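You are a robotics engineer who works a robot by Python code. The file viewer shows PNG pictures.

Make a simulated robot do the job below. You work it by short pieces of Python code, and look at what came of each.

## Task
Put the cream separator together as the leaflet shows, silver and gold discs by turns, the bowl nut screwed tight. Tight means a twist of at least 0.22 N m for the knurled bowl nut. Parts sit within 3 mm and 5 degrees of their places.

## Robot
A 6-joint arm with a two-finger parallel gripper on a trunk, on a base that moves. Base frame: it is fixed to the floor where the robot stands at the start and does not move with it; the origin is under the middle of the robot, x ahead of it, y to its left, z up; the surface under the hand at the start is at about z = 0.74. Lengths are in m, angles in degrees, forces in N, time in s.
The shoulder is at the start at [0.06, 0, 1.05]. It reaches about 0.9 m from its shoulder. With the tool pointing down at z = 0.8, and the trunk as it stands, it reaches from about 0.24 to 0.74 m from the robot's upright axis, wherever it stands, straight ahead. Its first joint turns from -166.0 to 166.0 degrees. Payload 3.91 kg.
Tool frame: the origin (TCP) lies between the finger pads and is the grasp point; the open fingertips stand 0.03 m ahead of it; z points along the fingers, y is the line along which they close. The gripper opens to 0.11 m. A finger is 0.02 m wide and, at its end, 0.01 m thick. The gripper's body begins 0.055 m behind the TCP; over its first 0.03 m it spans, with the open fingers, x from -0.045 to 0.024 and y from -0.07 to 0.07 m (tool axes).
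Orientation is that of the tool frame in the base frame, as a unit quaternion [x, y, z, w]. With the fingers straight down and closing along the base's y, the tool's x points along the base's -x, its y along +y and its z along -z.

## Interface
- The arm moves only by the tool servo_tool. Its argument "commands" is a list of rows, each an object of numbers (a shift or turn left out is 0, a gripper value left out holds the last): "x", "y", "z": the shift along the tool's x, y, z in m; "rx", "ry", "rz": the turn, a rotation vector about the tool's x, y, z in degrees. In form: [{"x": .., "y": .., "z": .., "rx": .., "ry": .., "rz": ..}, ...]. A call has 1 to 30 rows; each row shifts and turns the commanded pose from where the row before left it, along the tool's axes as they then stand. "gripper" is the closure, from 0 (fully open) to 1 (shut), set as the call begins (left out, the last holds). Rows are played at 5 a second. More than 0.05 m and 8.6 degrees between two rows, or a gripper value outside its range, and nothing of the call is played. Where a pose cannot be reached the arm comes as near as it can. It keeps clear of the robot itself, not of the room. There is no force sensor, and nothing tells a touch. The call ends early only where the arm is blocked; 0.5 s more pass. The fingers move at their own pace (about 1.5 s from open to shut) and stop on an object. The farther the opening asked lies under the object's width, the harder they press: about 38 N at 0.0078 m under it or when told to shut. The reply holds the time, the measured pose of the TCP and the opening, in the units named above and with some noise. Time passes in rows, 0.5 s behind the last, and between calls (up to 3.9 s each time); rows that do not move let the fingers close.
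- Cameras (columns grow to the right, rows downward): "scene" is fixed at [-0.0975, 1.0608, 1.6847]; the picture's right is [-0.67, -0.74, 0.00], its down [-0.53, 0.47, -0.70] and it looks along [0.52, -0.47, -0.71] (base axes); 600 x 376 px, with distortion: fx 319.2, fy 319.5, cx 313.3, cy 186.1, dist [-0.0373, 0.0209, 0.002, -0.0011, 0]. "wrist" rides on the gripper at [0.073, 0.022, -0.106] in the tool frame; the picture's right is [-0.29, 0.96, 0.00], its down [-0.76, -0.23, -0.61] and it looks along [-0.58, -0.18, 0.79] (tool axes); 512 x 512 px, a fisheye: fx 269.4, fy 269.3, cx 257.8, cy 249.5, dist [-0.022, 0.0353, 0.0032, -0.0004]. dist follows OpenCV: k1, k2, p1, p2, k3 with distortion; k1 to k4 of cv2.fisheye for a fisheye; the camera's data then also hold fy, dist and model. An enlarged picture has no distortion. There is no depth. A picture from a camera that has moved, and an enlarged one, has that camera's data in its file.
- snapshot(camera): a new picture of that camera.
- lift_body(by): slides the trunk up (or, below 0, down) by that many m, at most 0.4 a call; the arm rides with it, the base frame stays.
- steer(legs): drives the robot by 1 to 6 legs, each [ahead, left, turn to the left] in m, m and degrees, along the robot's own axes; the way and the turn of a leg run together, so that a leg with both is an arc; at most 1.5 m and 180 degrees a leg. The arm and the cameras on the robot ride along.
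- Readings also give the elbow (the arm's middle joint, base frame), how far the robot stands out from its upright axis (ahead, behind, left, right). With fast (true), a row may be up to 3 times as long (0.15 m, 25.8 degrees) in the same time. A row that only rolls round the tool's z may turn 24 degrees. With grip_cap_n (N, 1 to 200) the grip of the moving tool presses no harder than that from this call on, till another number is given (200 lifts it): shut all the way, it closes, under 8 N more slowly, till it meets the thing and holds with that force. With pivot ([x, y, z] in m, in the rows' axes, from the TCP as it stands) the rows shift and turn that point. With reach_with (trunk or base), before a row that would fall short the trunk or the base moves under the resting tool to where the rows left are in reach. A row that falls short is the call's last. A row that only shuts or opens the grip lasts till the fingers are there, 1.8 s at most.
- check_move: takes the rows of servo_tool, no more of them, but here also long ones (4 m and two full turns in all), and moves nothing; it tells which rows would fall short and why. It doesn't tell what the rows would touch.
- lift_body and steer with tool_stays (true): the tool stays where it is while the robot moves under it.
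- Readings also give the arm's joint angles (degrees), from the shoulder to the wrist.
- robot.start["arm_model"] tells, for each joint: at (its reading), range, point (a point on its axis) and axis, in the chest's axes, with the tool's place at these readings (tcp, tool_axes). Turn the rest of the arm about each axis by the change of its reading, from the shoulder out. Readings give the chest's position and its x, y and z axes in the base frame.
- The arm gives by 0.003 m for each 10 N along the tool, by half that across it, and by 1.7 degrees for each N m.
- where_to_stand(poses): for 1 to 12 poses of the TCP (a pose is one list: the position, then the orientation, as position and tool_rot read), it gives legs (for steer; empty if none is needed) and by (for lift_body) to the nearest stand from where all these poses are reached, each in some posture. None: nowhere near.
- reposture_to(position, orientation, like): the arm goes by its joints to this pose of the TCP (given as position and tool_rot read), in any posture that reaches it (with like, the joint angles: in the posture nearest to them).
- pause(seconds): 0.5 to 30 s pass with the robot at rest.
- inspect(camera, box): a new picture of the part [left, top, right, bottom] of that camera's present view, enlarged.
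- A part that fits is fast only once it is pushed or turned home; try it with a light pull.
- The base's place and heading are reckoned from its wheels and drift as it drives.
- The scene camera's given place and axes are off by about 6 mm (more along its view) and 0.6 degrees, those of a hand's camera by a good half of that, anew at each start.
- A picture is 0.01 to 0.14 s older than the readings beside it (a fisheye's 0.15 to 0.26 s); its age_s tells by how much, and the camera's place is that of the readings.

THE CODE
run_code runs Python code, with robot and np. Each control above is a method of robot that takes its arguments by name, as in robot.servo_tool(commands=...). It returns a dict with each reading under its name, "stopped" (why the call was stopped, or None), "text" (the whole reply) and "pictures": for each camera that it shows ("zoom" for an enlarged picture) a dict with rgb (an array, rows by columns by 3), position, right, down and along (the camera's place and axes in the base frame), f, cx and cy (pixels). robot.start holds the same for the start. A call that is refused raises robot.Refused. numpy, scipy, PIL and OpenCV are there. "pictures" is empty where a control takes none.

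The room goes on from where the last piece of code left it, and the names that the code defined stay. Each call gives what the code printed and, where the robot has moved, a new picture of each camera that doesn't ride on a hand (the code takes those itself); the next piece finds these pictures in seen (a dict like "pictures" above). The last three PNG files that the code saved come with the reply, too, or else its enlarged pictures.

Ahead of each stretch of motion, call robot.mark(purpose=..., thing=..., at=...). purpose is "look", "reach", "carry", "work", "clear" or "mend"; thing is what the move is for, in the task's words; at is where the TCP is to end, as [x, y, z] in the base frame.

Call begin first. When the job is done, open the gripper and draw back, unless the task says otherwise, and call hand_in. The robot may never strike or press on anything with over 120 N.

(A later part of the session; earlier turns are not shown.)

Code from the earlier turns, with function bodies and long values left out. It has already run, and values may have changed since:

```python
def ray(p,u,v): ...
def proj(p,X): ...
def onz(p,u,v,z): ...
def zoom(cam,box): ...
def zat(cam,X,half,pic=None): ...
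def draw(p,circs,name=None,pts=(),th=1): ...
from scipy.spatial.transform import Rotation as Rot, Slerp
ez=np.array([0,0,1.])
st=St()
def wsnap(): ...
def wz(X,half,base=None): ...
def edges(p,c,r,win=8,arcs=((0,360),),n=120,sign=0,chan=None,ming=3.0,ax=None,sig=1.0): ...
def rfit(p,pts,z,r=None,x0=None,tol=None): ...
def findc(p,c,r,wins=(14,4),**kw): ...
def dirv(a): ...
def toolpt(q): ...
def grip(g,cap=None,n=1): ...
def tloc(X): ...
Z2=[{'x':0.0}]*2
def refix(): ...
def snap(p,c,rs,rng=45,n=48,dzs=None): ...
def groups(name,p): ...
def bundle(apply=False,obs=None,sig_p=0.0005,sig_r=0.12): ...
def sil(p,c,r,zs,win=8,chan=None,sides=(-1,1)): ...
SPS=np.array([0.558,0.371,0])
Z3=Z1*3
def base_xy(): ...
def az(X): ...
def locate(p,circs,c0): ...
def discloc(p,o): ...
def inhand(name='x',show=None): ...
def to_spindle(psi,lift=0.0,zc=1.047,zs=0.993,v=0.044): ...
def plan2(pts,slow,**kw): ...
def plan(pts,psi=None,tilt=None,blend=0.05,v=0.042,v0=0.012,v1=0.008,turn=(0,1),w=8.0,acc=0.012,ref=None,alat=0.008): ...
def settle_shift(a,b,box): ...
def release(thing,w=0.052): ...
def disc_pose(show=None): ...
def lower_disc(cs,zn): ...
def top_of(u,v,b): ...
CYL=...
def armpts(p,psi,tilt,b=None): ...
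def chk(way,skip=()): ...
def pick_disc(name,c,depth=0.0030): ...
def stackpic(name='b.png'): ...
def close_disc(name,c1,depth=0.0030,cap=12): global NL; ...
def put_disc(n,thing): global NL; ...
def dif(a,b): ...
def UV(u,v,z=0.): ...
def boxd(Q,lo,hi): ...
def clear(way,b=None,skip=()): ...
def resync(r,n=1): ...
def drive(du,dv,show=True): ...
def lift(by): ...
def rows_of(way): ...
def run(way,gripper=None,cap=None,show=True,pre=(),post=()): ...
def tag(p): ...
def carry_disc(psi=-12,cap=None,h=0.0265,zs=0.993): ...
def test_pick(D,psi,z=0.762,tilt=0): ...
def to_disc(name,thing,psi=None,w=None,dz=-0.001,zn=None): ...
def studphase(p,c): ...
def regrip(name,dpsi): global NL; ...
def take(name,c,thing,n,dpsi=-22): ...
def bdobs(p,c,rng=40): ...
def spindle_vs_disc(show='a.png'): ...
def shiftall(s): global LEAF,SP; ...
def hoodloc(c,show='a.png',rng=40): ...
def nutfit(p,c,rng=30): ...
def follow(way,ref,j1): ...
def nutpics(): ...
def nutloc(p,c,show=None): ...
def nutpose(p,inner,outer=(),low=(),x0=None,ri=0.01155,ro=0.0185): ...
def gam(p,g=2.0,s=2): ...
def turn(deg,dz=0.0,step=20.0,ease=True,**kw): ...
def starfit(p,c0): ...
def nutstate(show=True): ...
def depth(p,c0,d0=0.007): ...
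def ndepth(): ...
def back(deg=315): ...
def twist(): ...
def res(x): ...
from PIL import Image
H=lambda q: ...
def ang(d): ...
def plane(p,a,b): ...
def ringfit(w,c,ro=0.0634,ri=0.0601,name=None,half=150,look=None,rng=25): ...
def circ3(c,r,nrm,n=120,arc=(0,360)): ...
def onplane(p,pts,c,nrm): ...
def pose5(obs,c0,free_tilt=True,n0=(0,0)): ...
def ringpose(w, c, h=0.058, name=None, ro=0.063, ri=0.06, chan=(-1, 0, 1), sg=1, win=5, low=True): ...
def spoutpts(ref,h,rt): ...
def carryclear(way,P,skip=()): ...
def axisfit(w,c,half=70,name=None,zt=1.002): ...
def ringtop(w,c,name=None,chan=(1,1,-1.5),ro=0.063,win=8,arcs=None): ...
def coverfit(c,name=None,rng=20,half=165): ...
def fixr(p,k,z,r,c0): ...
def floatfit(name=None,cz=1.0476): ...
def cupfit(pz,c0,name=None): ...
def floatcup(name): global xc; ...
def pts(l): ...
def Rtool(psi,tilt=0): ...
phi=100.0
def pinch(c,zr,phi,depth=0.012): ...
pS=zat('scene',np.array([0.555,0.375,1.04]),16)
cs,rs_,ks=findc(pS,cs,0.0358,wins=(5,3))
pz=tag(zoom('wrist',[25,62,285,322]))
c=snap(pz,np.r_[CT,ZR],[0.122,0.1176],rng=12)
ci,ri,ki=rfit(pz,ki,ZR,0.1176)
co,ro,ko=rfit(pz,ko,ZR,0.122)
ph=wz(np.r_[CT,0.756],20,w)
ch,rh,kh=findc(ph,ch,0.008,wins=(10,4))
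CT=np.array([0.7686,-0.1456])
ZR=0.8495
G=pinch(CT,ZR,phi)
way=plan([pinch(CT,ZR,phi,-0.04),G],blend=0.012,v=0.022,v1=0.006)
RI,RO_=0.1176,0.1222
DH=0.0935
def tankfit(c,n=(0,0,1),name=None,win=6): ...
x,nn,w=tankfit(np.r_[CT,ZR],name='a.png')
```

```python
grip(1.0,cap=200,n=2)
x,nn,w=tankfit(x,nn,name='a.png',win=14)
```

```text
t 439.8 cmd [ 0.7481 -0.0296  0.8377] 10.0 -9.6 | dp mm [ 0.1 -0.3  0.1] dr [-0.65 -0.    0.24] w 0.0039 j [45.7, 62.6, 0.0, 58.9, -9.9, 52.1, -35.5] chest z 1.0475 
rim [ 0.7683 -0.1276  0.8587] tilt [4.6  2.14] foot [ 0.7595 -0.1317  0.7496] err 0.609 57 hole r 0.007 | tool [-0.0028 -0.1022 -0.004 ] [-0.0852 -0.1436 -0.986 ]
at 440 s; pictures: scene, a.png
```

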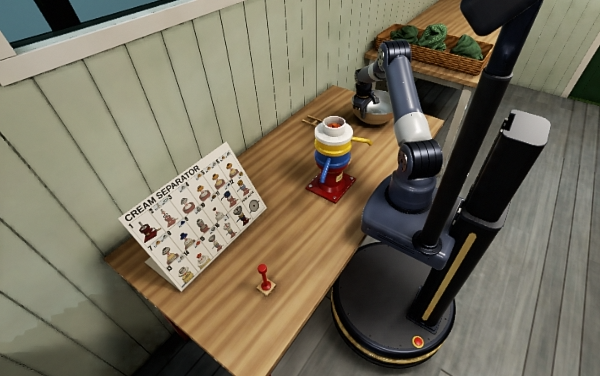

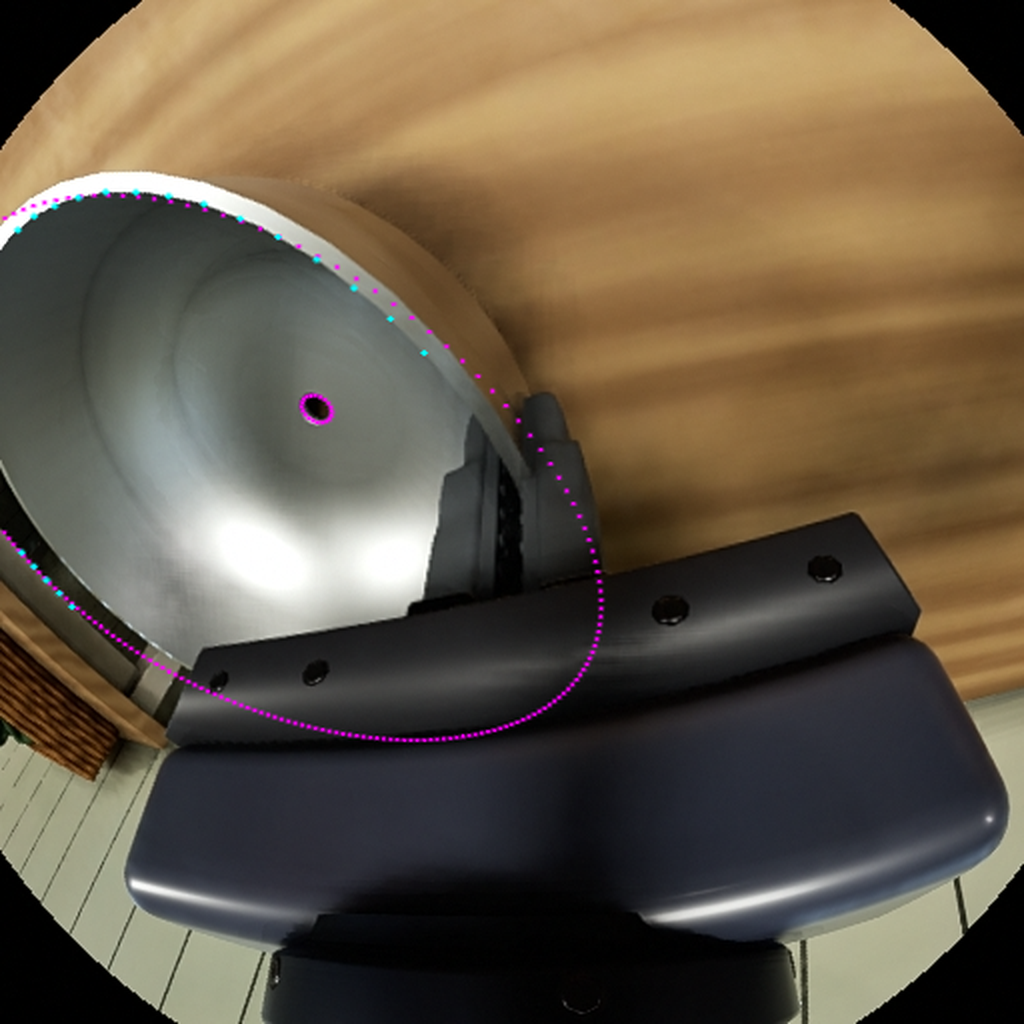

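```python
def edges3(p,c,r,nrm,arcs,win,sign,n=240,ming=5):
    # like edges, for a tilted circle: look at it in a frame where it is level
    nrm=np.array(nrm,float)/np.linalg.norm(nrm); ax=np.cross(nrm,ez); s=np.linalg.norm(ax)
    Q=Rot.from_rotvec(ax/s*np.arcsin(s)).as_matrix() if s>1e-9 else np.eye(3)
    q=dict(p); q['position']=c+Q@(p['position']-c)
    for k_ in ('right','down','along'): q[k_]=Q@p[k_]
    return edges(q,c,r,win=win,sign=sign,n=n,arcs=arcs,sig=0.6,ming=ming)
def tankfit(c,n=(0,0,1),name=None,win=10,w=None):
    w=wsnap() if w is None else w; n=np.array(n,float); a=st.psi+90
    ph=wz(c-DH*n,20,w); ch=snap(ph,c-DH*n,[0.007],rng=110); ch,rh,kh=findc(ph,ch,0.007,wins=(8,4))
    ki=edges3(w,c,RI,n,((a+22,a+85),),win,1)
    x,t,e=pose5([(w,ki,RI,0),(ph,kh[::2],0.0071,-DH)],c,free_tilt=False,n0=np.degrees(n[:2])); nn=n
    for wn in (5,3):
        ki=edges3(w,x,RI,nn,((a+18,a+85),),wn,1); kf=edges3(w,x,RO_,nn,((a+165,a+215),),wn,-1)
        x,t,e=pose5([(w,ki,RI,0),(w,kf,RO_,0),(ph,kh[::2],0.0071,-DH)],x); nn=np.r_[np.radians(t),1]; nn/=np.linalg.norm(nn)
    Rm=Rtool(st.psi,st.tilt)
    print('rim',x,'tilt',t.round(2),'foot',x-0.1095*nn,'err',round(e,3),len(ki),len(kf),'hole r',round(rh,4),'| tool',tloc(x),(Rm.T@nn).round(4))
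    if name: Image.fromarray(draw(w,[circ3(x,RI,nn,200),circ3(x-DH*nn,0.0071,nn,20)],pts=np.vstack([ki,kf])[::3])).resize((1024,1024),Image.LANCZOS).save(name)
    return x,nn,w
x,nn,w=tankfit(np.array([0.766,-0.146,0.848]),name='a.png')
print('wall at the rim, tool axes',tloc(x+0.1199*dirv(phi)))
```

```text
rim [ 0.7681 -0.1417  0.8459] tilt [ 0.06 -0.86] foot [ 0.768  -0.1401  0.7364] err 0.066 43 33 hole r 0.007 | tool [-0.0002 -0.1137  0.0109] [ 0.0016 -0.1816 -0.9834]
wall at the rim, tool axes [-0.0002  0.0046 -0.0091]
at 440 s; pictures: a.png
```

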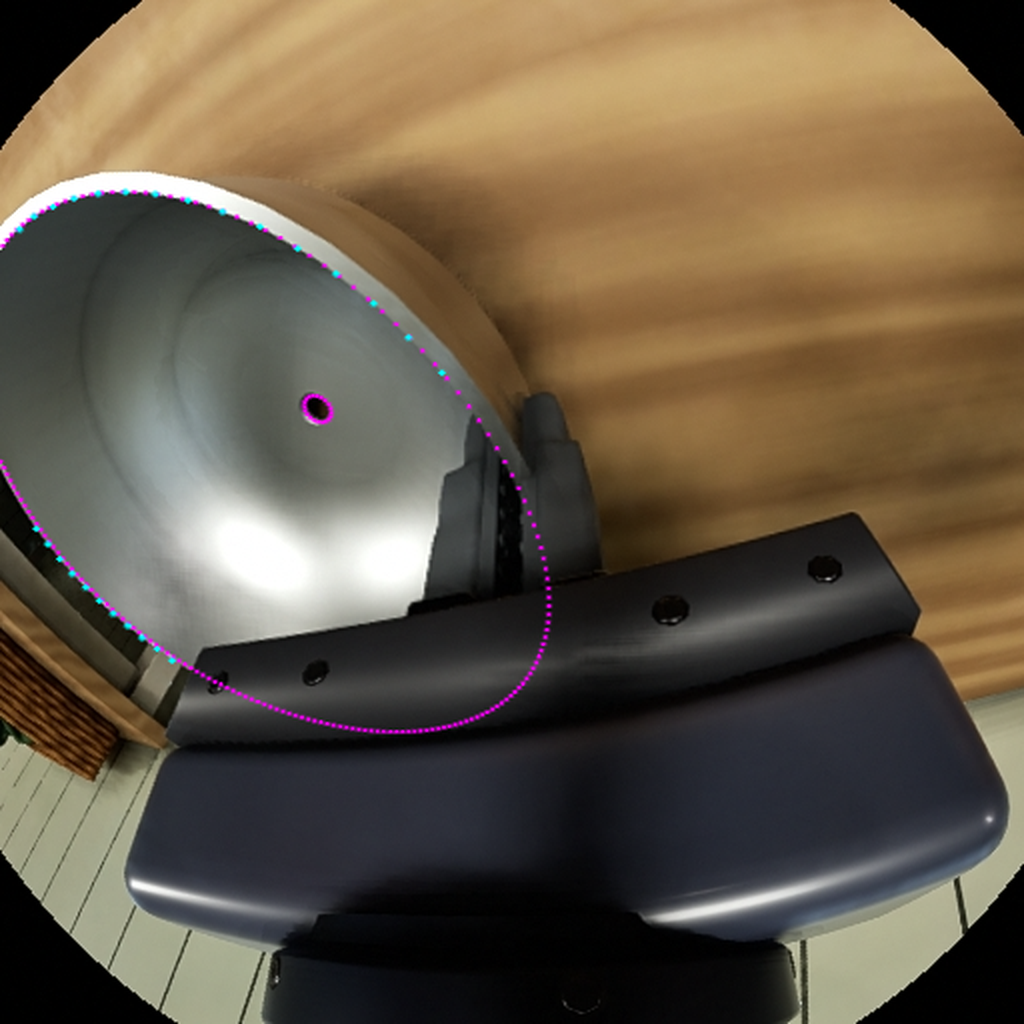

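```python
LT=tloc(x); NT=Rtool(st.psi,st.tilt).T@nn
robot.mark(purpose='carry',thing='steel tank',at=[0.522,0.471,1.133])
way=plan([st.p+[0,0,0.04]],v=0.014,v0=0.003,v1=0.008,acc=0.005)
print(len(way)); run(way,post=Z2)
x,nn,w=tankfit(toolpt(LT)[0]-[0,0,0.003],Rtool(st.psi,st.tilt)@NT,name='a.png',win=12)
pT=zat('scene',np.array([0.765,-0.138,0.835]),34); Image.fromarray(pT['rgb']).resize((1200,754),Image.LANCZOS).save('b.png')
```

```text
5
t 441.3 cmd [ 0.7481 -0.0296  0.8777] 10.0 -9.6 | dp mm [-0.5 -0.8  0.4] dr [ 0.62 -0.03  0.03] w 0.0039 j [46.0, 58.9, 0.0, 58.3, -8.0, 57.0, -37.0] chest z 1.0475 
rim [ 0.7679 -0.1419  0.8851] tilt [ 0.12 -1.15] foot [ 0.7676 -0.1397  0.7756] err 0.068 43 32 hole r 0.0071 | tool [ 0.0001 -0.1137  0.0117] [ 0.0015 -0.1866 -0.9824]
at 441 s; pictures: scene, a.png, b.png
```

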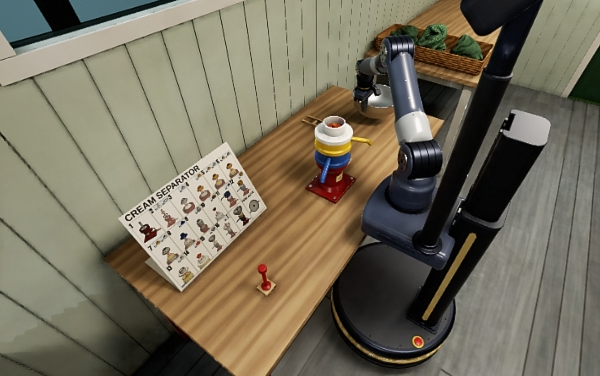

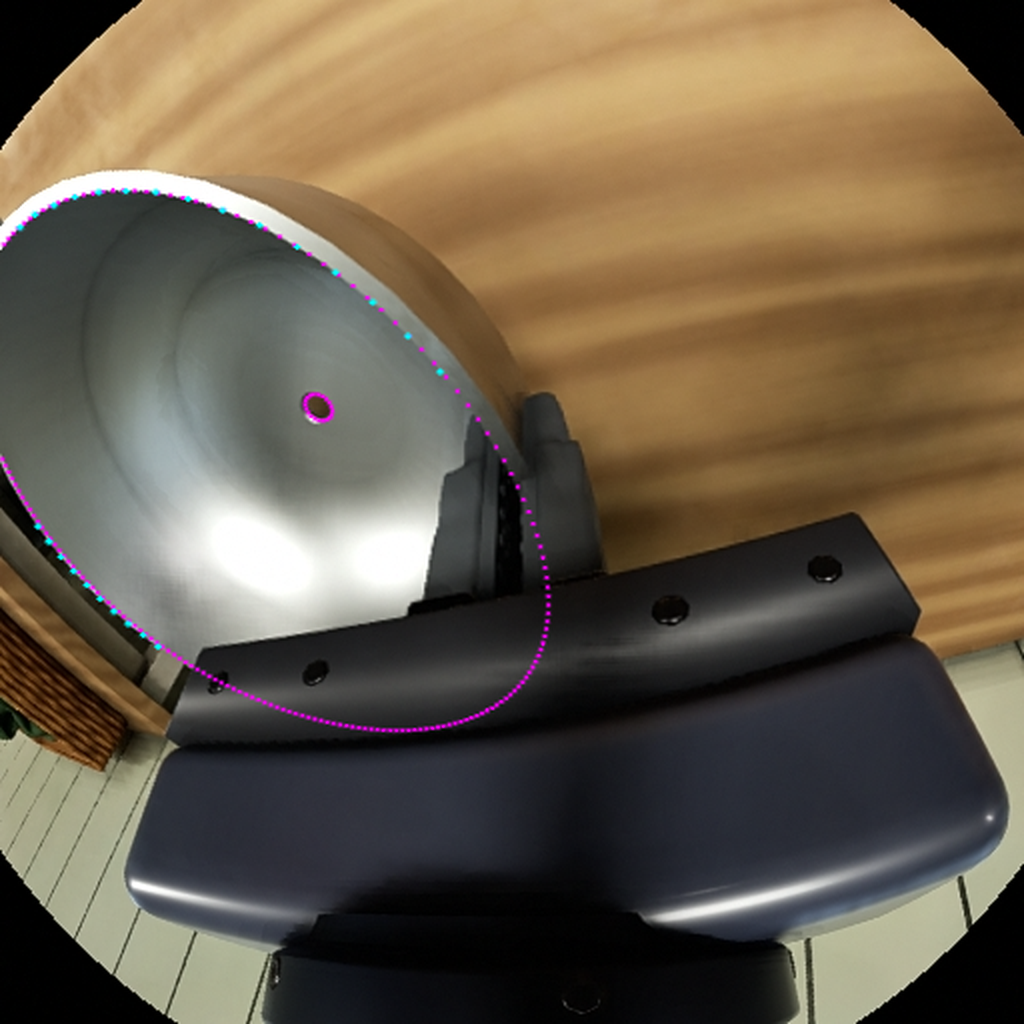

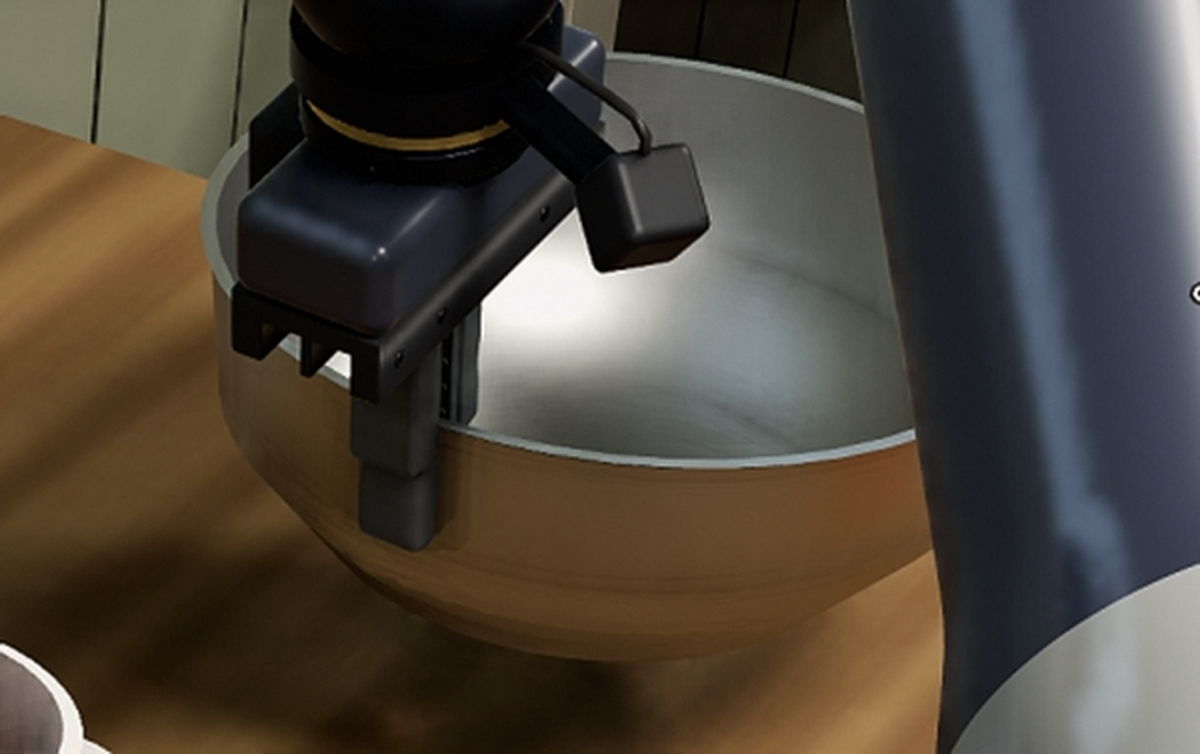

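```python
CYL.pop('tank',None)
LT=tloc(x); NT=Rtool(st.psi,st.tilt).T@nn; REFT=LT-0.1095*NT; c0=toolpt(REFT)[0]
AX2=np.array([0.5617,0.3642])
way=plan([np.r_[c0[:2]+[-0.005,0.012],0.88],np.array([0.665,0.11,1.085]),np.r_[AX2,1.115],np.r_[AX2,1.07]],psi=20.0,tilt=-11.2,ref=REFT,blend=0.06,v=0.034,v0=0.007,v1=0.006,acc=0.008,alat=0.005)
for q in way: print(q[0],q[0]+Rtool(q[1],q[2])@REFT)
chk(way)
Rm=Rtool(st.psi,st.tilt); PTK=np.array([tloc(c0+[r_*np.cos(a),r_*np.sin(a),dz]) for a in np.radians(np.arange(0,360,12)) for r_,dz in ((0.046,0),(0.08,0.018),(0.113,0.057),(0.123,0.11))])
print(carryclear(way[:-2],PTK))
```

```text
[ 0.7475 -0.0285  0.8868] [ 0.7672 -0.1386  0.7848]
[ 0.7466 -0.0269  0.9015] [ 0.7665 -0.137   0.7995]
[ 0.7452 -0.0246  0.9216] [ 0.7655 -0.1346  0.8196]
[ 0.7427 -0.0199  0.9466] [ 0.7636 -0.13    0.8448]
[ 0.7385 -0.011   0.9711] [ 0.7599 -0.1211  0.8694]
[0.7325 0.0018 0.9931] [ 0.7546 -0.1082  0.8914]
[0.7248 0.0189 1.0128] [ 0.7476 -0.091   0.9113]
[0.7148 0.0411 1.0321] [ 0.7385 -0.0688  0.9308]
[0.7037 0.0655 1.0531] [ 0.7284 -0.0444  0.9519]
[0.6927 0.0898 1.074 ] [ 0.7184 -0.0199  0.973 ]
[0.6815 0.1142 1.0949] [0.7083 0.0045 0.994 ]
[0.6704 0.1385 1.1159] [0.6983 0.029  1.0151]
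[0.6592 0.1629 1.1368] [0.6882 0.0535 1.0362]
[0.6481 0.1873 1.1571] [0.6781 0.078  1.0567]
[0.6366 0.2126 1.1729] [0.6677 0.1035 1.0727]
[0.6245 0.2396 1.184 ] [0.6567 0.1306 1.084 ]
[0.6117 0.2685 1.1906] [0.6448 0.1597 1.0908]
[0.598  0.2995 1.1942] [0.6322 0.1908 1.0945]
[0.5843 0.3304 1.1978] [0.6195 0.222  1.0982]
[0.5707 0.3614 1.2013] [0.6068 0.2531 1.1019]
[0.5581 0.3904 1.2046] [0.595  0.2822 1.1053]
[0.5474 0.4149 1.2074] [0.585  0.3069 1.1082]
[0.5386 0.4353 1.2082] [0.5767 0.3273 1.1091]
[0.5319 0.4509 1.205 ] [0.5703 0.3431 1.106 ]
[0.5272 0.4616 1.1983] [0.5659 0.3538 1.0993]
[0.5242 0.4684 1.1885] [0.5632 0.3606 1.0895]
[0.5227 0.4714 1.1767] [0.5619 0.3637 1.0778]
[0.5224 0.4719 1.1689] [0.5617 0.3642 1.07  ]
28 rows; every row is in reach {}
{'covertop': (0.077, 25), 'cuptop': (0.039, 25), 'axis': (0.261, 25)}
at 441 s; pictures: scene
```

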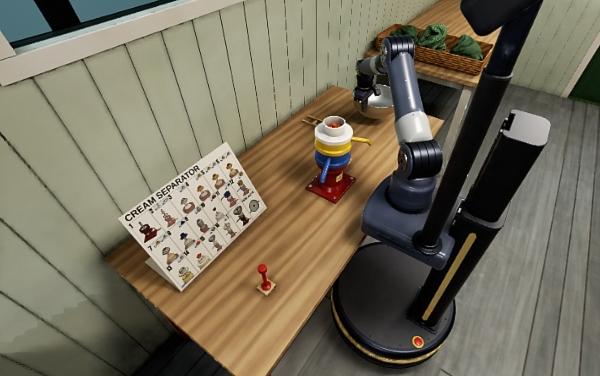

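```python
run(way,post=Z2)
x,nn,w=tankfit(toolpt(LT)[0],Rtool(st.psi,st.tilt)@NT,name='a.png',win=8)
pz=wz(np.r_[AX2,1.0]+0.07*dirv(134),60,w); PT5=pz
Image.fromarray(draw(pz,[(np.r_[AX2,1.010],0.0686),(np.r_[AX2,0.9955],0.0686),(np.r_[AX2,0.9475],0.0686),(np.r_[AX2,0.8895],0.0686)])).resize((1024,1024),Image.LANCZOS).save('b.png')
pS=zat('scene',np.array([0.557,0.373,1.095]),52); PT6=pS; Image.fromarray(pS['rgb']).resize((1200,754),Image.LANCZOS).save('c.png')
```

```text
t 448.0 cmd [0.5224 0.4719 1.1689] 20.0 -11.2 | dp mm [ 0.8 -0.7  2.5] dr [ 0.31  0.36 -0.36] w 0.0039 j [-22.3, 4.8, 0.0, 86.6, -10.2, 91.9, 17.4] chest z 1.0464 
rim [0.5613 0.3648 1.1792] tilt [-0.24  0.38] foot [0.5618 0.3641 1.0697] err 0.061 32 20 hole r 0.0071 | tool [ 0.0001 -0.1137  0.012 ] [ 0.0017 -0.1867 -0.9824]
at 448 s; pictures: scene, a.png, b.png, c.png
```

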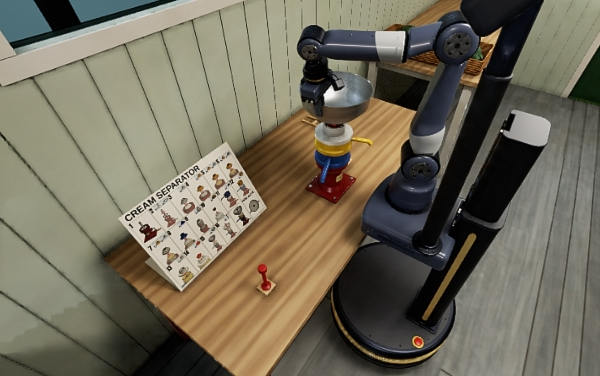

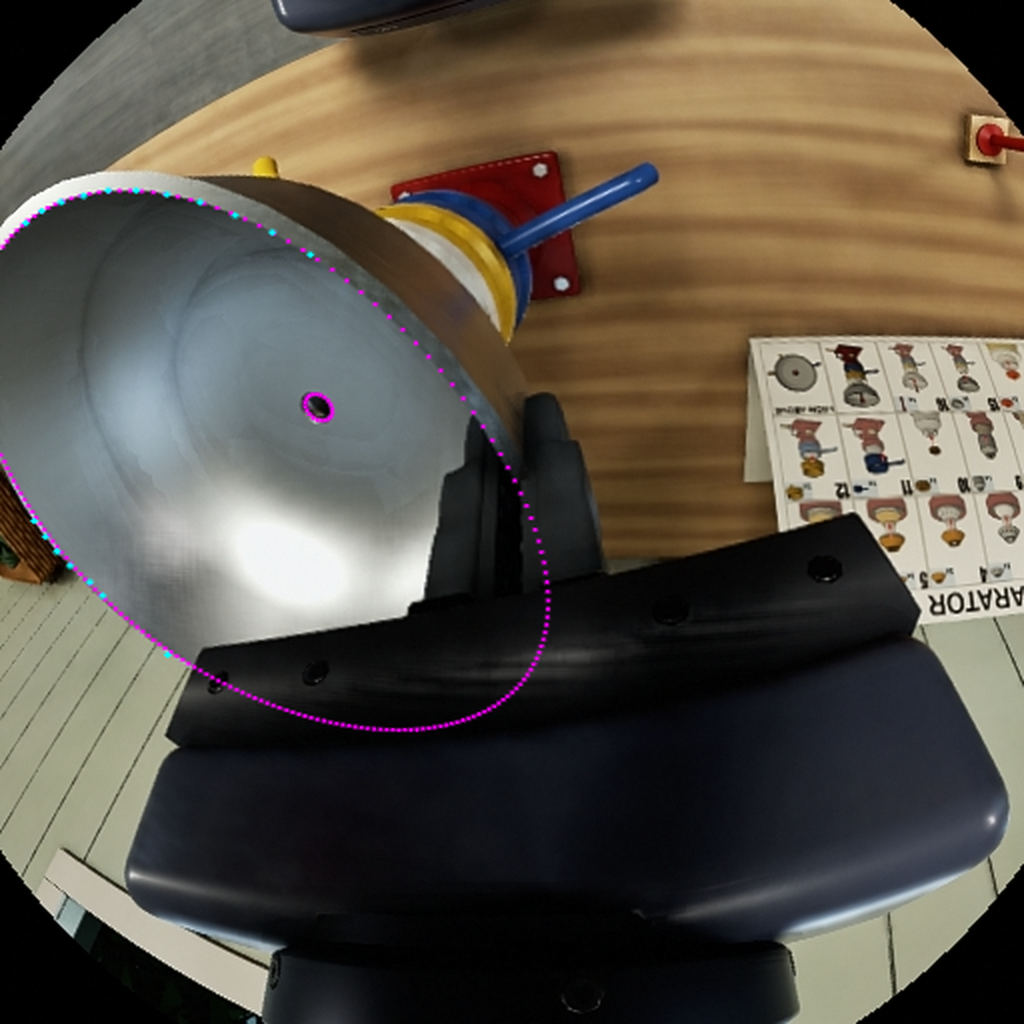

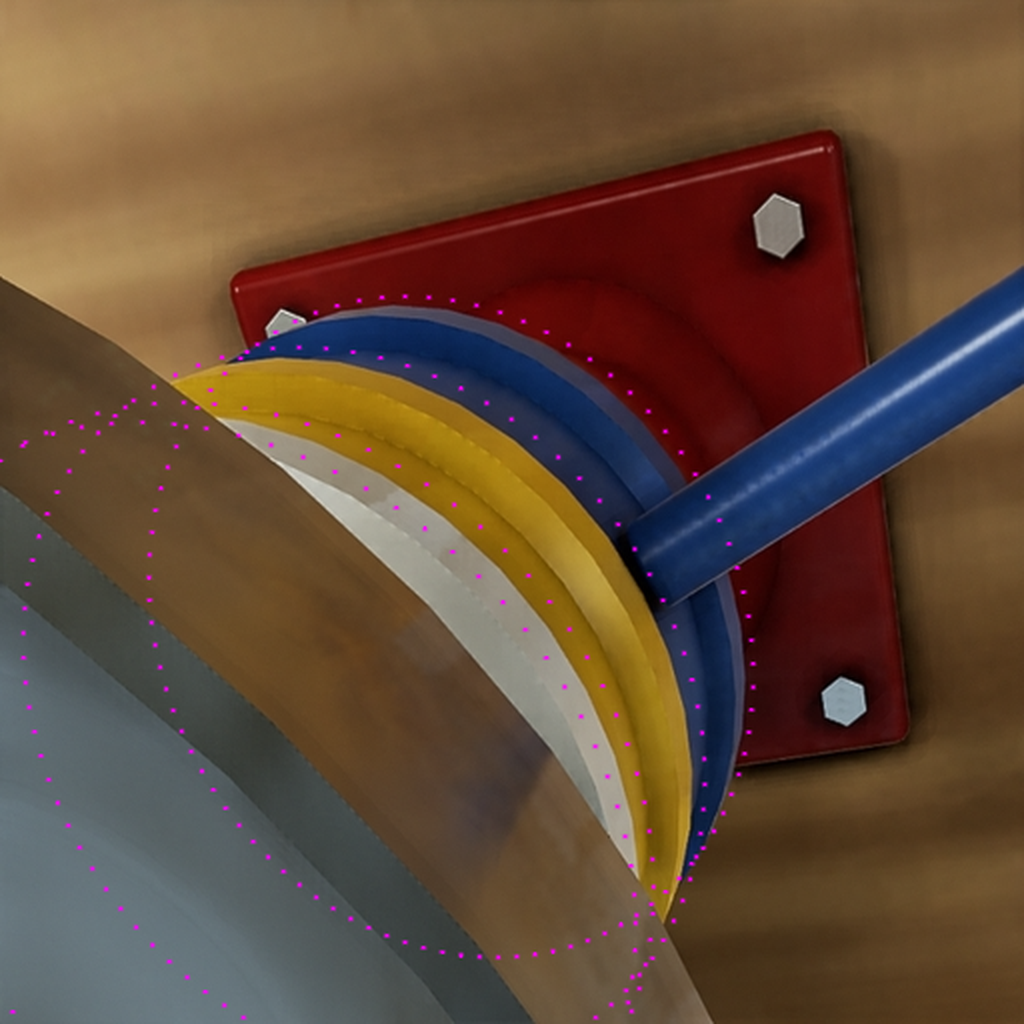

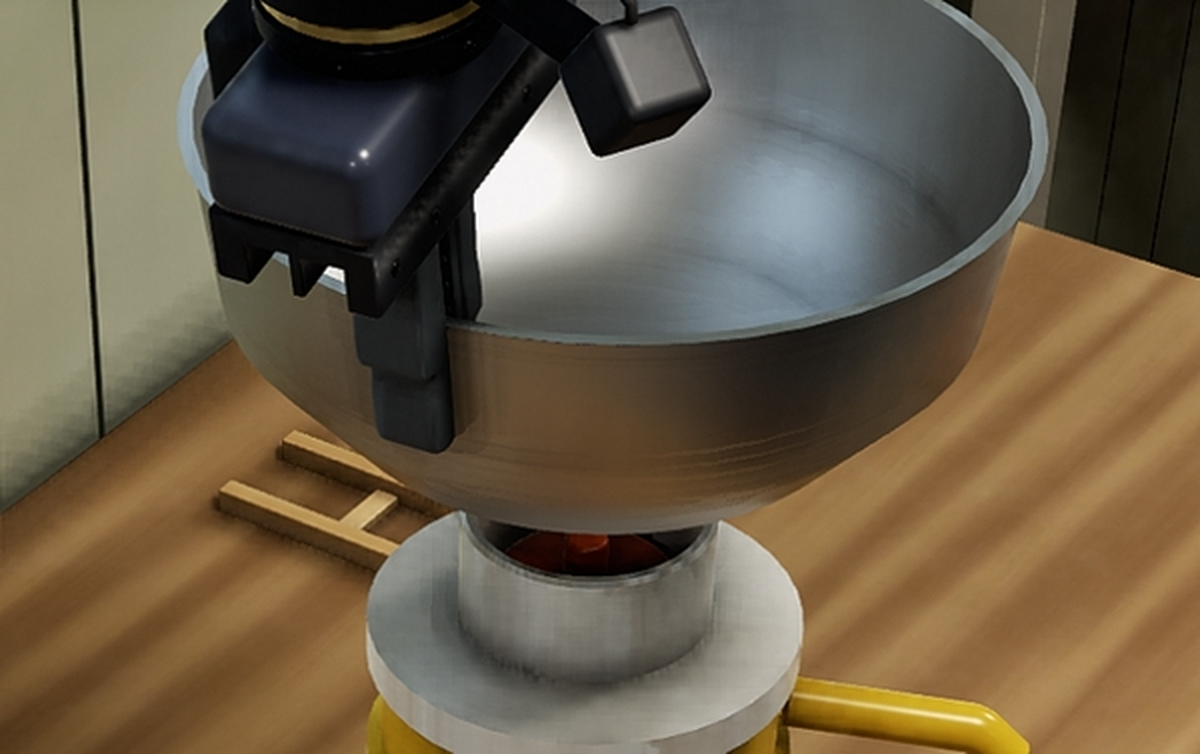

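```python
pz=PT5; g=AX2+0.0016*dirv(-46)[:2]
kc=edges(pz,np.r_[g,0.9955],0.0686,win=5,arcs=((92,172),),n=200,chan=(0,0,1),sign=-1)
ky=edges(pz,np.r_[g,0.9475],0.0686,win=5,arcs=((75,112),(136,195)),n=200,chan=(1,0.5,-1),sign=-1)
kb=edges(pz,np.r_[g,0.8895],0.0686,win=5,arcs=((85,112),(138,195)),n=200,chan=(-1,0,1),sign=-1)
for nm_,k_,z_ in (('cover',kc,0.9955),('yellow',ky,0.9475),('blue',kb,0.8895)): print(nm_,len(k_),fixr(pz,k_,z_,0.0686,g),locate(pz,[(k_,0.0686,0)],np.r_[g,z_]))
print('foot',x-0.1095*nn)
# scene
pS=PT6; pC=zat('scene',np.array([0.557,0.373,1.045]),24); PT7=pC
zc=1.049
kcup=edges(pC,np.array([0.5577,0.373,zc]),0.0356,win=5,arcs=((75,195),),n=160,sign=1); print('cup',fixr(pC,kcup,zc,0.0356,[0.5577,0.373]),len(kcup))
zr=x[2]+0.0014
cr=snap(pS,np.array([0.558,0.373,zr]),[RI,RO_],rng=15)
kr=edges(pS,cr,RO_,win=4,sign=-1,chan=(-0.5,0,1),n=240,arcs=((15,50),(125,260))); print('rim',fixr(pS,kr,zr,RO_,cr),locate(pS,[(kr,RO_,0)],cr),len(kr))
s1,e=sil(pS,SPS,0.122,[zr],win=6); print('rim lateral',(s1*[1,1e3,1e3]).round(2),'axis there',-1.18-9.6*(zr-0.93))
s1,e=sil(pC,SPS,0.040,[1.03,1.035,1.04,1.045],win=6); print('cup lateral',(s1*[1,1e3,1e3]).round(2),'axis there',-1.18-9.6*(1.04-0.93))
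s1,e=sil(pS,SPS,0.0686,[1.0,1.004,1.008],win=6); print('disc lateral',(s1*[1,1e3,1e3]).round(2),'axis there',-1.18-9.6*(1.004-0.93))
Image.fromarray(draw(pS,[],pts=kr)).resize((1200,754),Image.LANCZOS).save('a.png'); Image.fromarray(draw(pC,[],pts=kcup)).resize((1200,754),Image.LANCZOS).save('b.png')
```

```text
cover 44 [0.5633 0.3618] [0.5634 0.3617 0.9952]
yellow 52 [0.5635 0.3618] [0.5637 0.3616 0.9464]
blue 45 [0.5634 0.3625] [0.5638 0.3621 0.8874]
foot [0.5618 0.3641 1.0697]
cup [0.5578 0.3731] 48
rim [0.5586 0.3728] [0.5604 0.3705 1.1789] 101
rim lateral [[  1.18   0.78 119.54]] axis there -3.586189468959101
cup lateral [[ 1.03 -3.53 37.41]
 [ 1.03 -1.79 39.18]
 [ 1.04 -0.74 39.44]
 [ 1.04 -1.01 39.8 ]] axis there -2.2359999999999998
disc lateral [[ 1.   -1.51 68.77]
 [ 1.   -1.18 68.9 ]
 [ 1.01 -1.09 68.78]] axis there -1.8903999999999996
at 448 s; pictures: a.png, b.png
```

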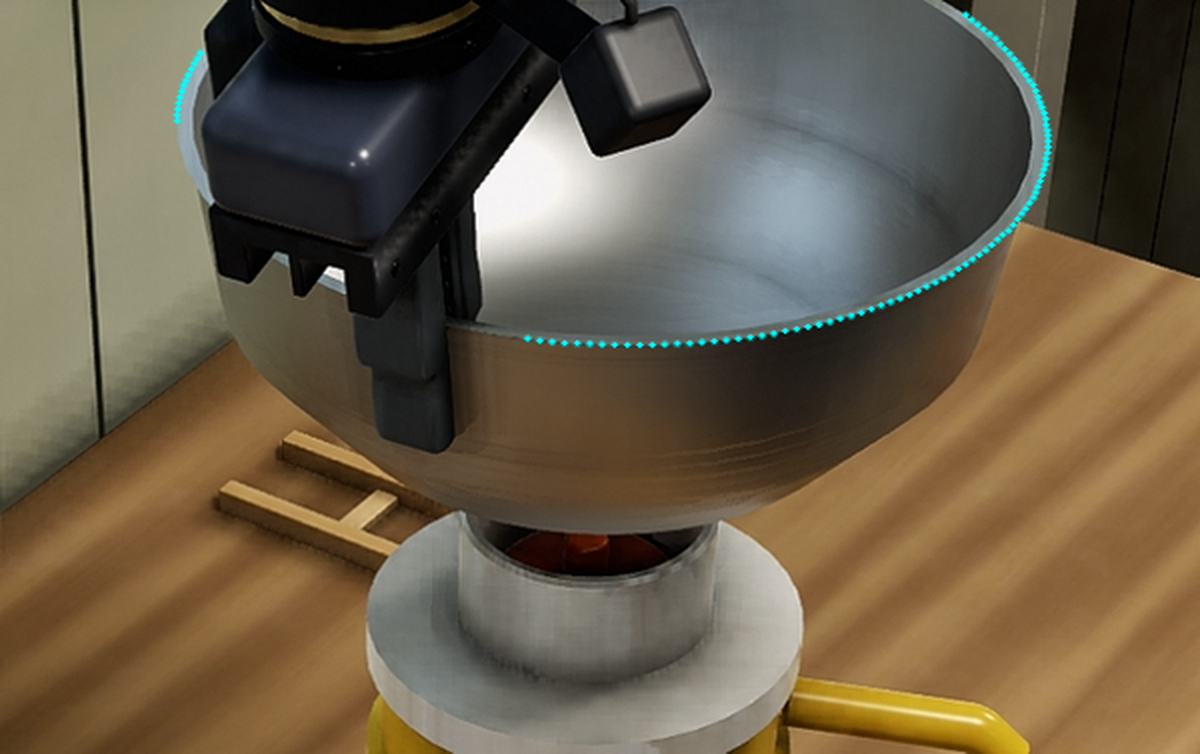

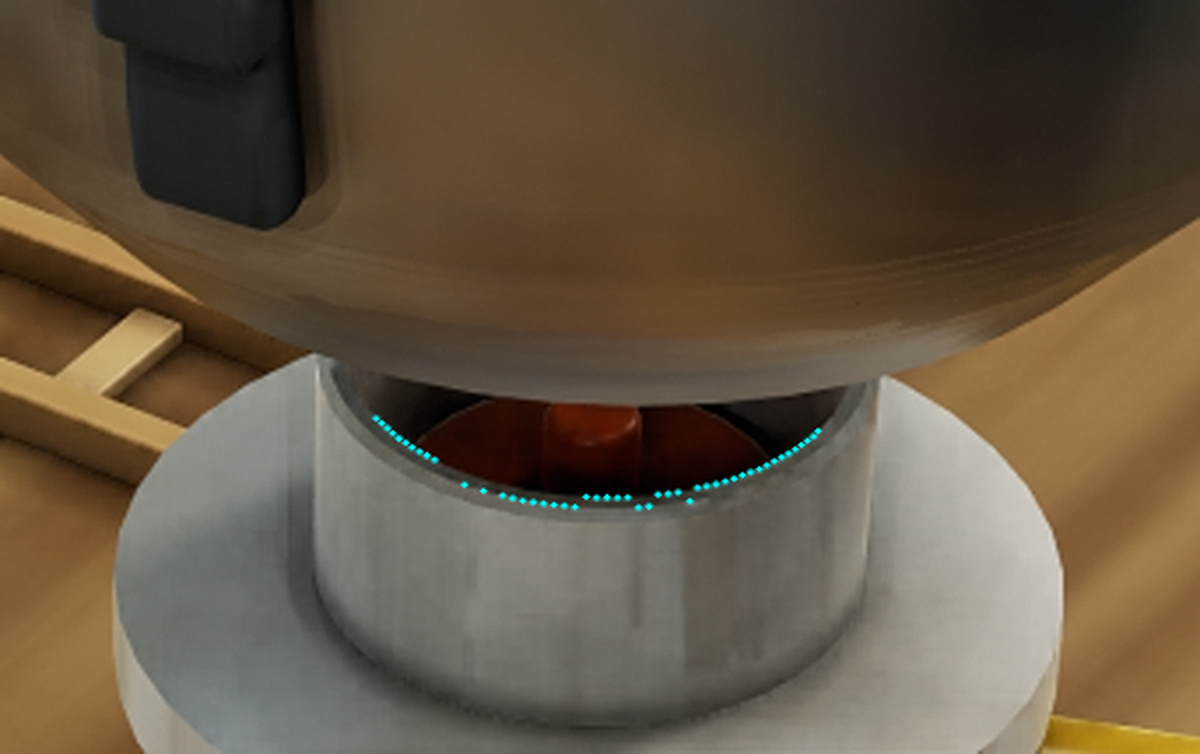

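```python
from scipy.ndimage import map_coordinates, gaussian_filter
S0=robot.snapshot(camera='scene')['pictures']['scene']
normals=[]
ims=[]
for box in ([20,95,140,170],[120,50,240,125],[200,20,320,95],[90,130,210,205]):
    p=zoom('scene',box); g=gaussian_filter(p['rgb'].astype(np.float32).mean(2),1.0); Hh,Ww=g.shape
    # follow each dark groove along the picture's own vertical direction
    row=Hh//2; prof=g[row]; base=gaussian_filter(prof,12); dark=base-prof
    im=p['rgb'].copy()
    for u0 in range(8,Ww-8):
        if dark[u0]>25 and dark[u0]==dark[u0-7:u0+8].max():
            X=p['position']+ray(p,u0,row)*1.3; q=proj(p,X+np.linspace(-0.3,0.3,160)[:,None]*ez); P=[]
            for uu,vv in q:
                if not(8<uu<Ww-9 and 3<vv<Hh-4): continue
                s=np.arange(-6,6.01,0.5); pr=map_coordinates(g,[np.full_like(s,vv),uu+s],order=1); k_=int(np.argmin(pr))
                if 1<k_<len(s)-2 and min(pr[0],pr[-1])-pr[k_]>20:
                    wt=np.maximum(min(pr[0],pr[-1])-pr-5,0); P.append((uu+(s*wt).sum()/wt.sum(),vv))
            if len(P)>35:
                D=np.array([ray(p,*q_) for q_ in P]); keep=np.ones(len(D),bool)
                for _ in range(3):
                    n_=np.linalg.svd(D[keep])[2][-1]; r_=np.abs(D@n_)*p['f']; keep=r_<max(0.5,2*np.median(r_))
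                span=np.degrees(np.arccos(D[keep][0]@D[keep][-1]))
                if np.median(r_)<0.4 and span>6:
                    n_=n_*np.sign(n_@e); normals.append((n_,span)); print(box,u0,len(P),round(span,1),'az',round(ang(ray(p,u0,row)),1),'nz mm/m',round(n_[2]*1e3,1))
N=np.array([n_*s_ for n_,s_ in normals]); vz=np.linalg.svd(N)[2][-1]; vz*=np.sign(vz[2]); print('vertical in the scene frame',vz,'lateral slant mm/m',vz@e*1e3,'radial',vz@dirv(-46)*1e3)
```

```text
[20, 95, 140, 170] 242 78 11.2 az 1.3 nz mm/m -0.0
[20, 95, 140, 170] 498 82 11.6 az -5.4 nz mm/m 1.5
[120, 50, 240, 125] 113 75 11.1 az -11.6 nz mm/m 2.4
[120, 50, 240, 125] 294 79 11.6 az -17.3 nz mm/m 3.1
[120, 50, 240, 125] 443 81 11.8 az -22.3 nz mm/m 3.7
[120, 50, 240, 125] 568 66 9.8 az -26.8 nz mm/m 4.2
[200, 20, 320, 95] 143 74 11.1 az -26.8 nz mm/m 4.2
[200, 20, 320, 95] 257 76 11.4 az -30.8 nz mm/m 4.7
[200, 20, 320, 95] 354 76 11.4 az -34.3 nz mm/m 4.9
[200, 20, 320, 95] 439 76 11.4 az -37.4 nz mm/m 5.3
[90, 130, 210, 205] 9 50 6.3 az 1.3 nz mm/m 0.5
[90, 130, 210, 205] 242 87 12.7 az -5.4 nz mm/m 1.5
[90, 130, 210, 205] 424 64 9.8 az -11.6 nz mm/m 1.9
vertical in the scene frame [0.0081 0.0006 1.    ] lateral slant mm/m -6.298576781937849 radial 5.2337506513185135
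at 448 s; pictures: 1110_zoom.png, 1111_zoom.png, 1112_zoom.png
```

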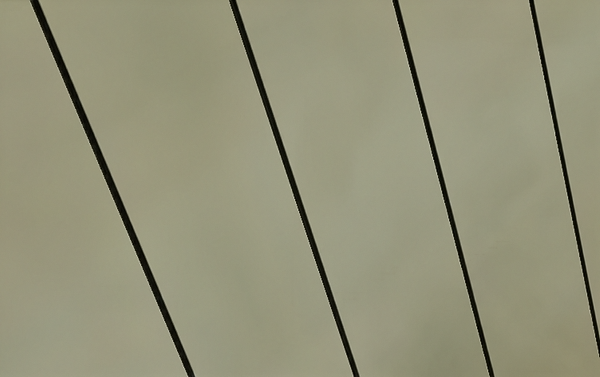

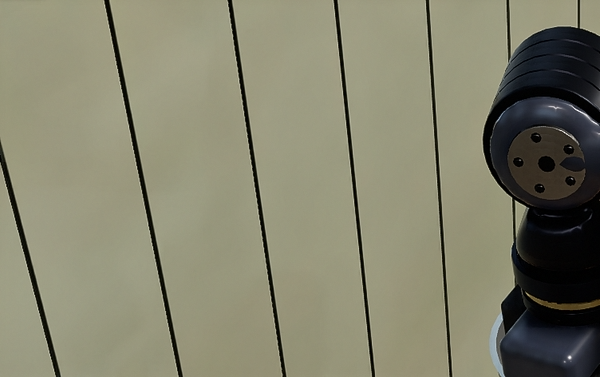

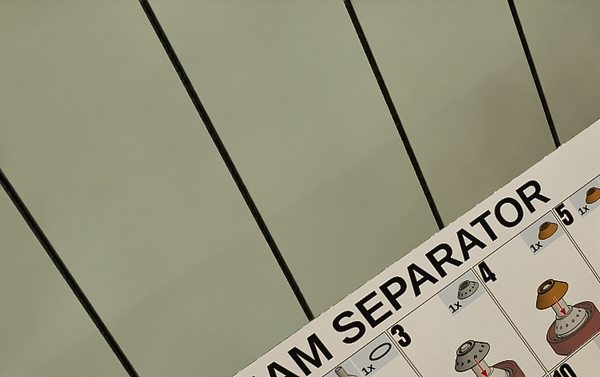

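```python
VZ=vz.copy()
Qs=Rot.from_rotvec(np.cross(VZ,ez)).as_matrix()
def sfix(p):
    q=dict(p); piv=np.r_[SPS[:2],1.0]
    for k_ in ('right','down','along'): q[k_]=Qs@p[k_]
    q['position']=piv+Qs@(p['position']-piv); return q
def mirror(p,levels,rs,win=0.006,chan=None,c=None):
    """middle of the outline (mm along e from SPS) on cones of sight of equal dip; levels: heights on the axis, rs: expected half widths"""
    c=SPS[:2] if c is None else c
    im=p['rgb'].astype(np.float32)
    if chan is not None: im=(im@np.array(chan,np.float32))[...,None]
    im=np.stack([gaussian_filter(im[...,k],1.0) for k in range(im.shape[2])],-1); o=p['position']; d=np.array(c)-o[:2]; Dd=np.linalg.norm(d); a0=np.arctan2(d[1],d[0]); out=[]; PP=[]
    for z,r in zip(levels,rs):
        ed=[]
        for sg in (-1,1):
            s=sg*r+np.arange(-win,win,0.0001); a=a0-s/Dd; X=np.stack([o[0]+Dd*np.cos(a),o[1]+Dd*np.sin(a),np.full_like(a,z)],1); q=proj(p,X)
            prof=np.stack([map_coordinates(im[...,k],[q[:,1],q[:,0]],order=3,mode='nearest') for k in range(im.shape[2])],-1)
            g=gaussian_filter(np.linalg.norm(prof[2:]-prof[:-2],axis=1),1.5); k=int(np.argmax(g)); ed.append(s[k+1]); PP.append(q[k+1])
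        out.append([z,(ed[0]+ed[1])/2*1e3,(ed[1]-ed[0])/2*1e3])
    return np.array(out),np.array(PP)
pS=sfix(PT6)
lv=[1.18,1.175,1.12,1.11,1.10,1.09,1.08,1.07,1.06,1.04,1.03,1.02,1.008,1.004]
rs=[0.1225,0.1225,0.112,0.108,0.101,0.091,0.08,0.068,0.05,0.04,0.04,0.066,0.0686,0.0686]
m,PP=mirror(pS,lv,rs,win=0.006); print(m.round(3))
Image.fromarray(draw(pS,[],pts=PP)).resize((1200,754),Image.LANCZOS).save('a.png')
```

```text
[[  1.18   -0.5   117.8  ]
 [  1.175  -0.4   118.   ]
 [  1.12   -0.55  111.65 ]
 [  1.11   -1.2   110.   ]
 [  1.1    -0.45  104.65 ]
 [  1.09   -0.2    96.7  ]
 [  1.08   -0.05   85.85 ]
 [  1.07    5.8    68.   ]
 [  1.06    0.55   52.45 ]
 [  1.04    0.25   37.95 ]
 [  1.03   -1.7    39.4  ]
 [  1.02   -1.05   66.55 ]
 [  1.008  -1.1    68.8  ]
 [  1.004  -1.2    68.9  ]]
at 448 s; pictures: a.png
```

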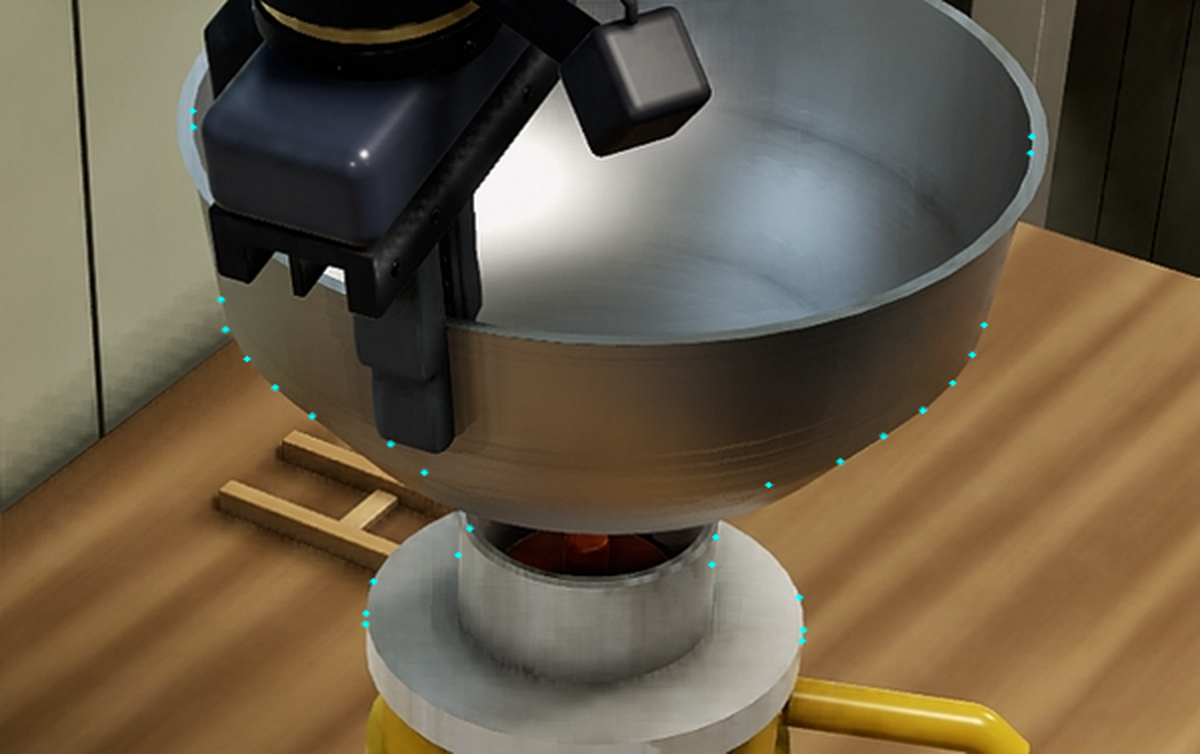

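```python
def towerfit(w,g,name=None,half=60):
    pz=wz(np.r_[g,1.0]+0.07*dirv(134),half,w); out={}
    for nm_,z_,kw in (('cover',0.9955,dict(arcs=((100,165),),chan=(0,0,1))),('yellow',0.9475,dict(arcs=((85,112),(136,185)),chan=(1,0.5,-1))),('blue',0.8895,dict(arcs=((85,112),(138,195)),chan=(-1,0,1)))):
        k_=edges(pz,np.r_[g,z_],0.0686,win=6,n=200,sign=-1,**kw); out[nm_]=k_
        if len(k_)>8: print(nm_,len(k_),fixr(pz,k_,z_,0.0686,g),locate(pz,[(k_,0.0686,0)],np.r_[g,z_]))
    if name: Image.fromarray(draw(pz,[],pts=np.vstack([k for k in out.values() if len(k)]))).resize((1024,1024),Image.LANCZOS).save(name)
    return pz,out
x,nn,w=tankfit(x,nn,win=4); print(w['age_s'])
pz,o_=towerfit(w,np.array([0.5633,0.362]),'a.png')
B=[onz(pz,*q,0.7535) for q in [proj(pz,onz(PT5,*H(b_),0.7535))[0] for b_ in ((779,226),(844,701))]]; print(B,np.linalg.norm(B[0]-B[1]))
```

```text
rim [0.5613 0.3648 1.1792] tilt [-0.24  0.38] foot [0.5618 0.3641 1.0697] err 0.066 32 20 hole r 0.0072 | tool [ 0.0001 -0.1137  0.012 ] [ 0.0017 -0.1867 -0.9824]
0.253
cover 36 [0.5633 0.3618] [0.5635 0.3616 0.9947]
yellow 42 [0.5634 0.3618] [0.5636 0.3616 0.9468]
blue 46 [0.5634 0.3625] [0.5639 0.362  0.8867]
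[array([0.492 , 0.4129, 0.7535]), array([0.6044, 0.4409, 0.7535])] 0.11585928333657294
at 448 s; pictures: a.png
```

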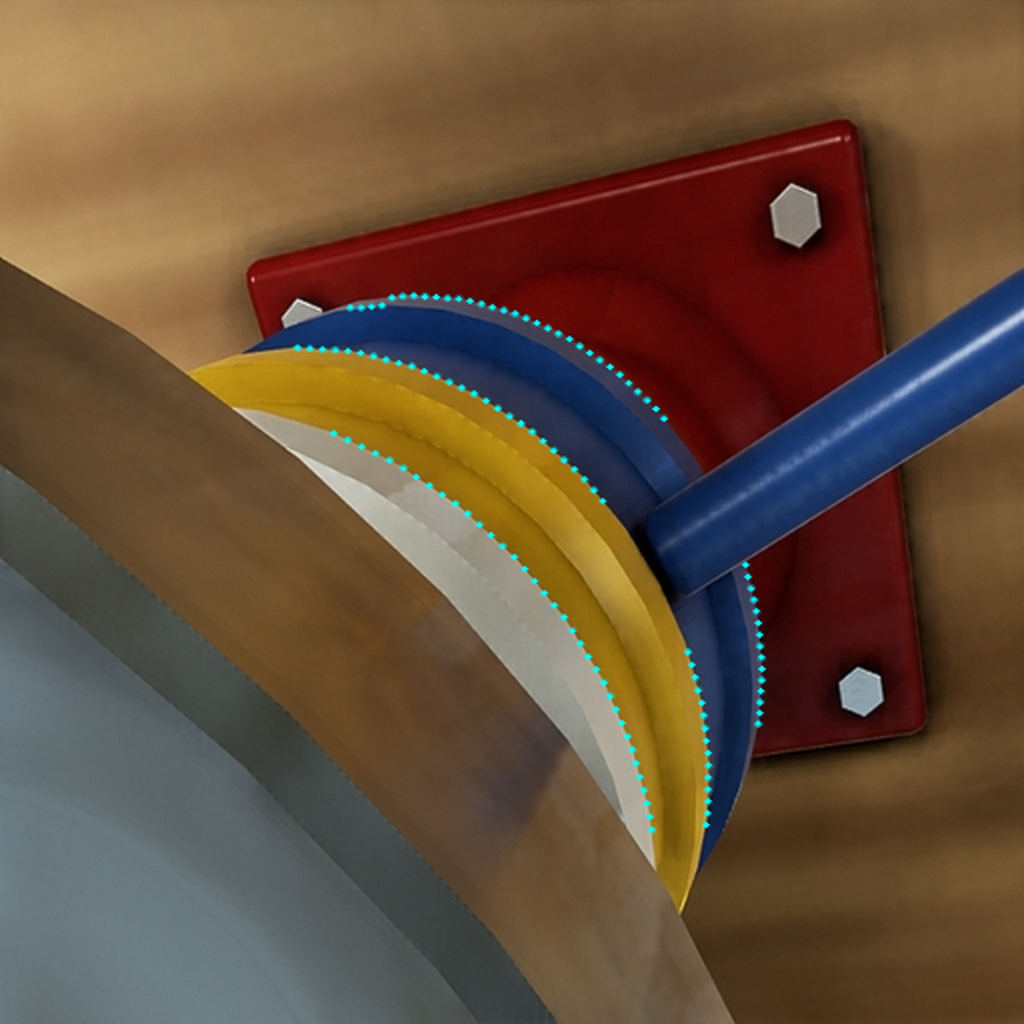

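```python
d=np.array([0.0016,-0.0013,0])
way=[(st.p+d*a_+[0,0,-z_],st.psi,st.tilt) for a_,z_ in ((0.6,0.006),(1,0.012),(1,0.016),(1,0.018))]
run(way,post=Z3)
x,nn,w=tankfit(toolpt(LT)[0],nn,win=4)
pz,o_=towerfit(w,np.array([0.5633,0.362]),'a.png')
pS=sfix(zat('scene',np.array([0.557,0.373,1.085]),52)); dz=x[2]-1.1792
lv=[1.18+dz,1.175+dz,1.12+dz,1.11+dz,1.10+dz,1.09+dz,1.08+dz,1.02,1.008,1.004]
rs=[0.118,0.118,0.112,0.110,0.1045,0.0967,0.086,0.0665,0.0688,0.0688]
m,PP=mirror(pS,lv,rs,win=0.003); print(m.round(3))
Image.fromarray(draw(pS,[],pts=PP)).resize((1200,754),Image.LANCZOS).save('b.png')
```

```text
t 449.5 cmd [0.524  0.4706 1.1509] 20.0 -11.2 | dp mm [-0.8 -2.2  2.4] dr [ 0.27 -0.11 -0.32] w 0.0039 j [-22.1, 5.0, 0.0, 89.6, -10.5, 88.5, 17.8] chest z 1.0464 
rim [0.5629 0.3634 1.1612] tilt [-0.26  0.33] foot [0.5634 0.3628 1.0517] err 0.071 32 21 hole r 0.0071 | tool [ 0.0001 -0.1138  0.0121] [ 0.0023 -0.1873 -0.9823]
yellow 15 [0.5621 0.3643] [0.5618 0.3645 0.9486]
blue 24 [0.5633 0.3615] [0.5611 0.3656 0.9043]
[[  1.162   0.35  117.65 ]
 [  1.157   0.5   117.7  ]
 [  1.102   0.1   111.1  ]
 [  1.092   0.25  108.65 ]
 [  1.082   0.65  103.55 ]
 [  1.072   0.65   96.15 ]
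 [  1.062   0.6    85.7  ]
 [  1.02   -1.     66.5  ]
 [  1.008  -1.1    68.8  ]
 [  1.004  -0.6    68.4  ]]
at 450 s; pictures: scene, a.png, b.png
```

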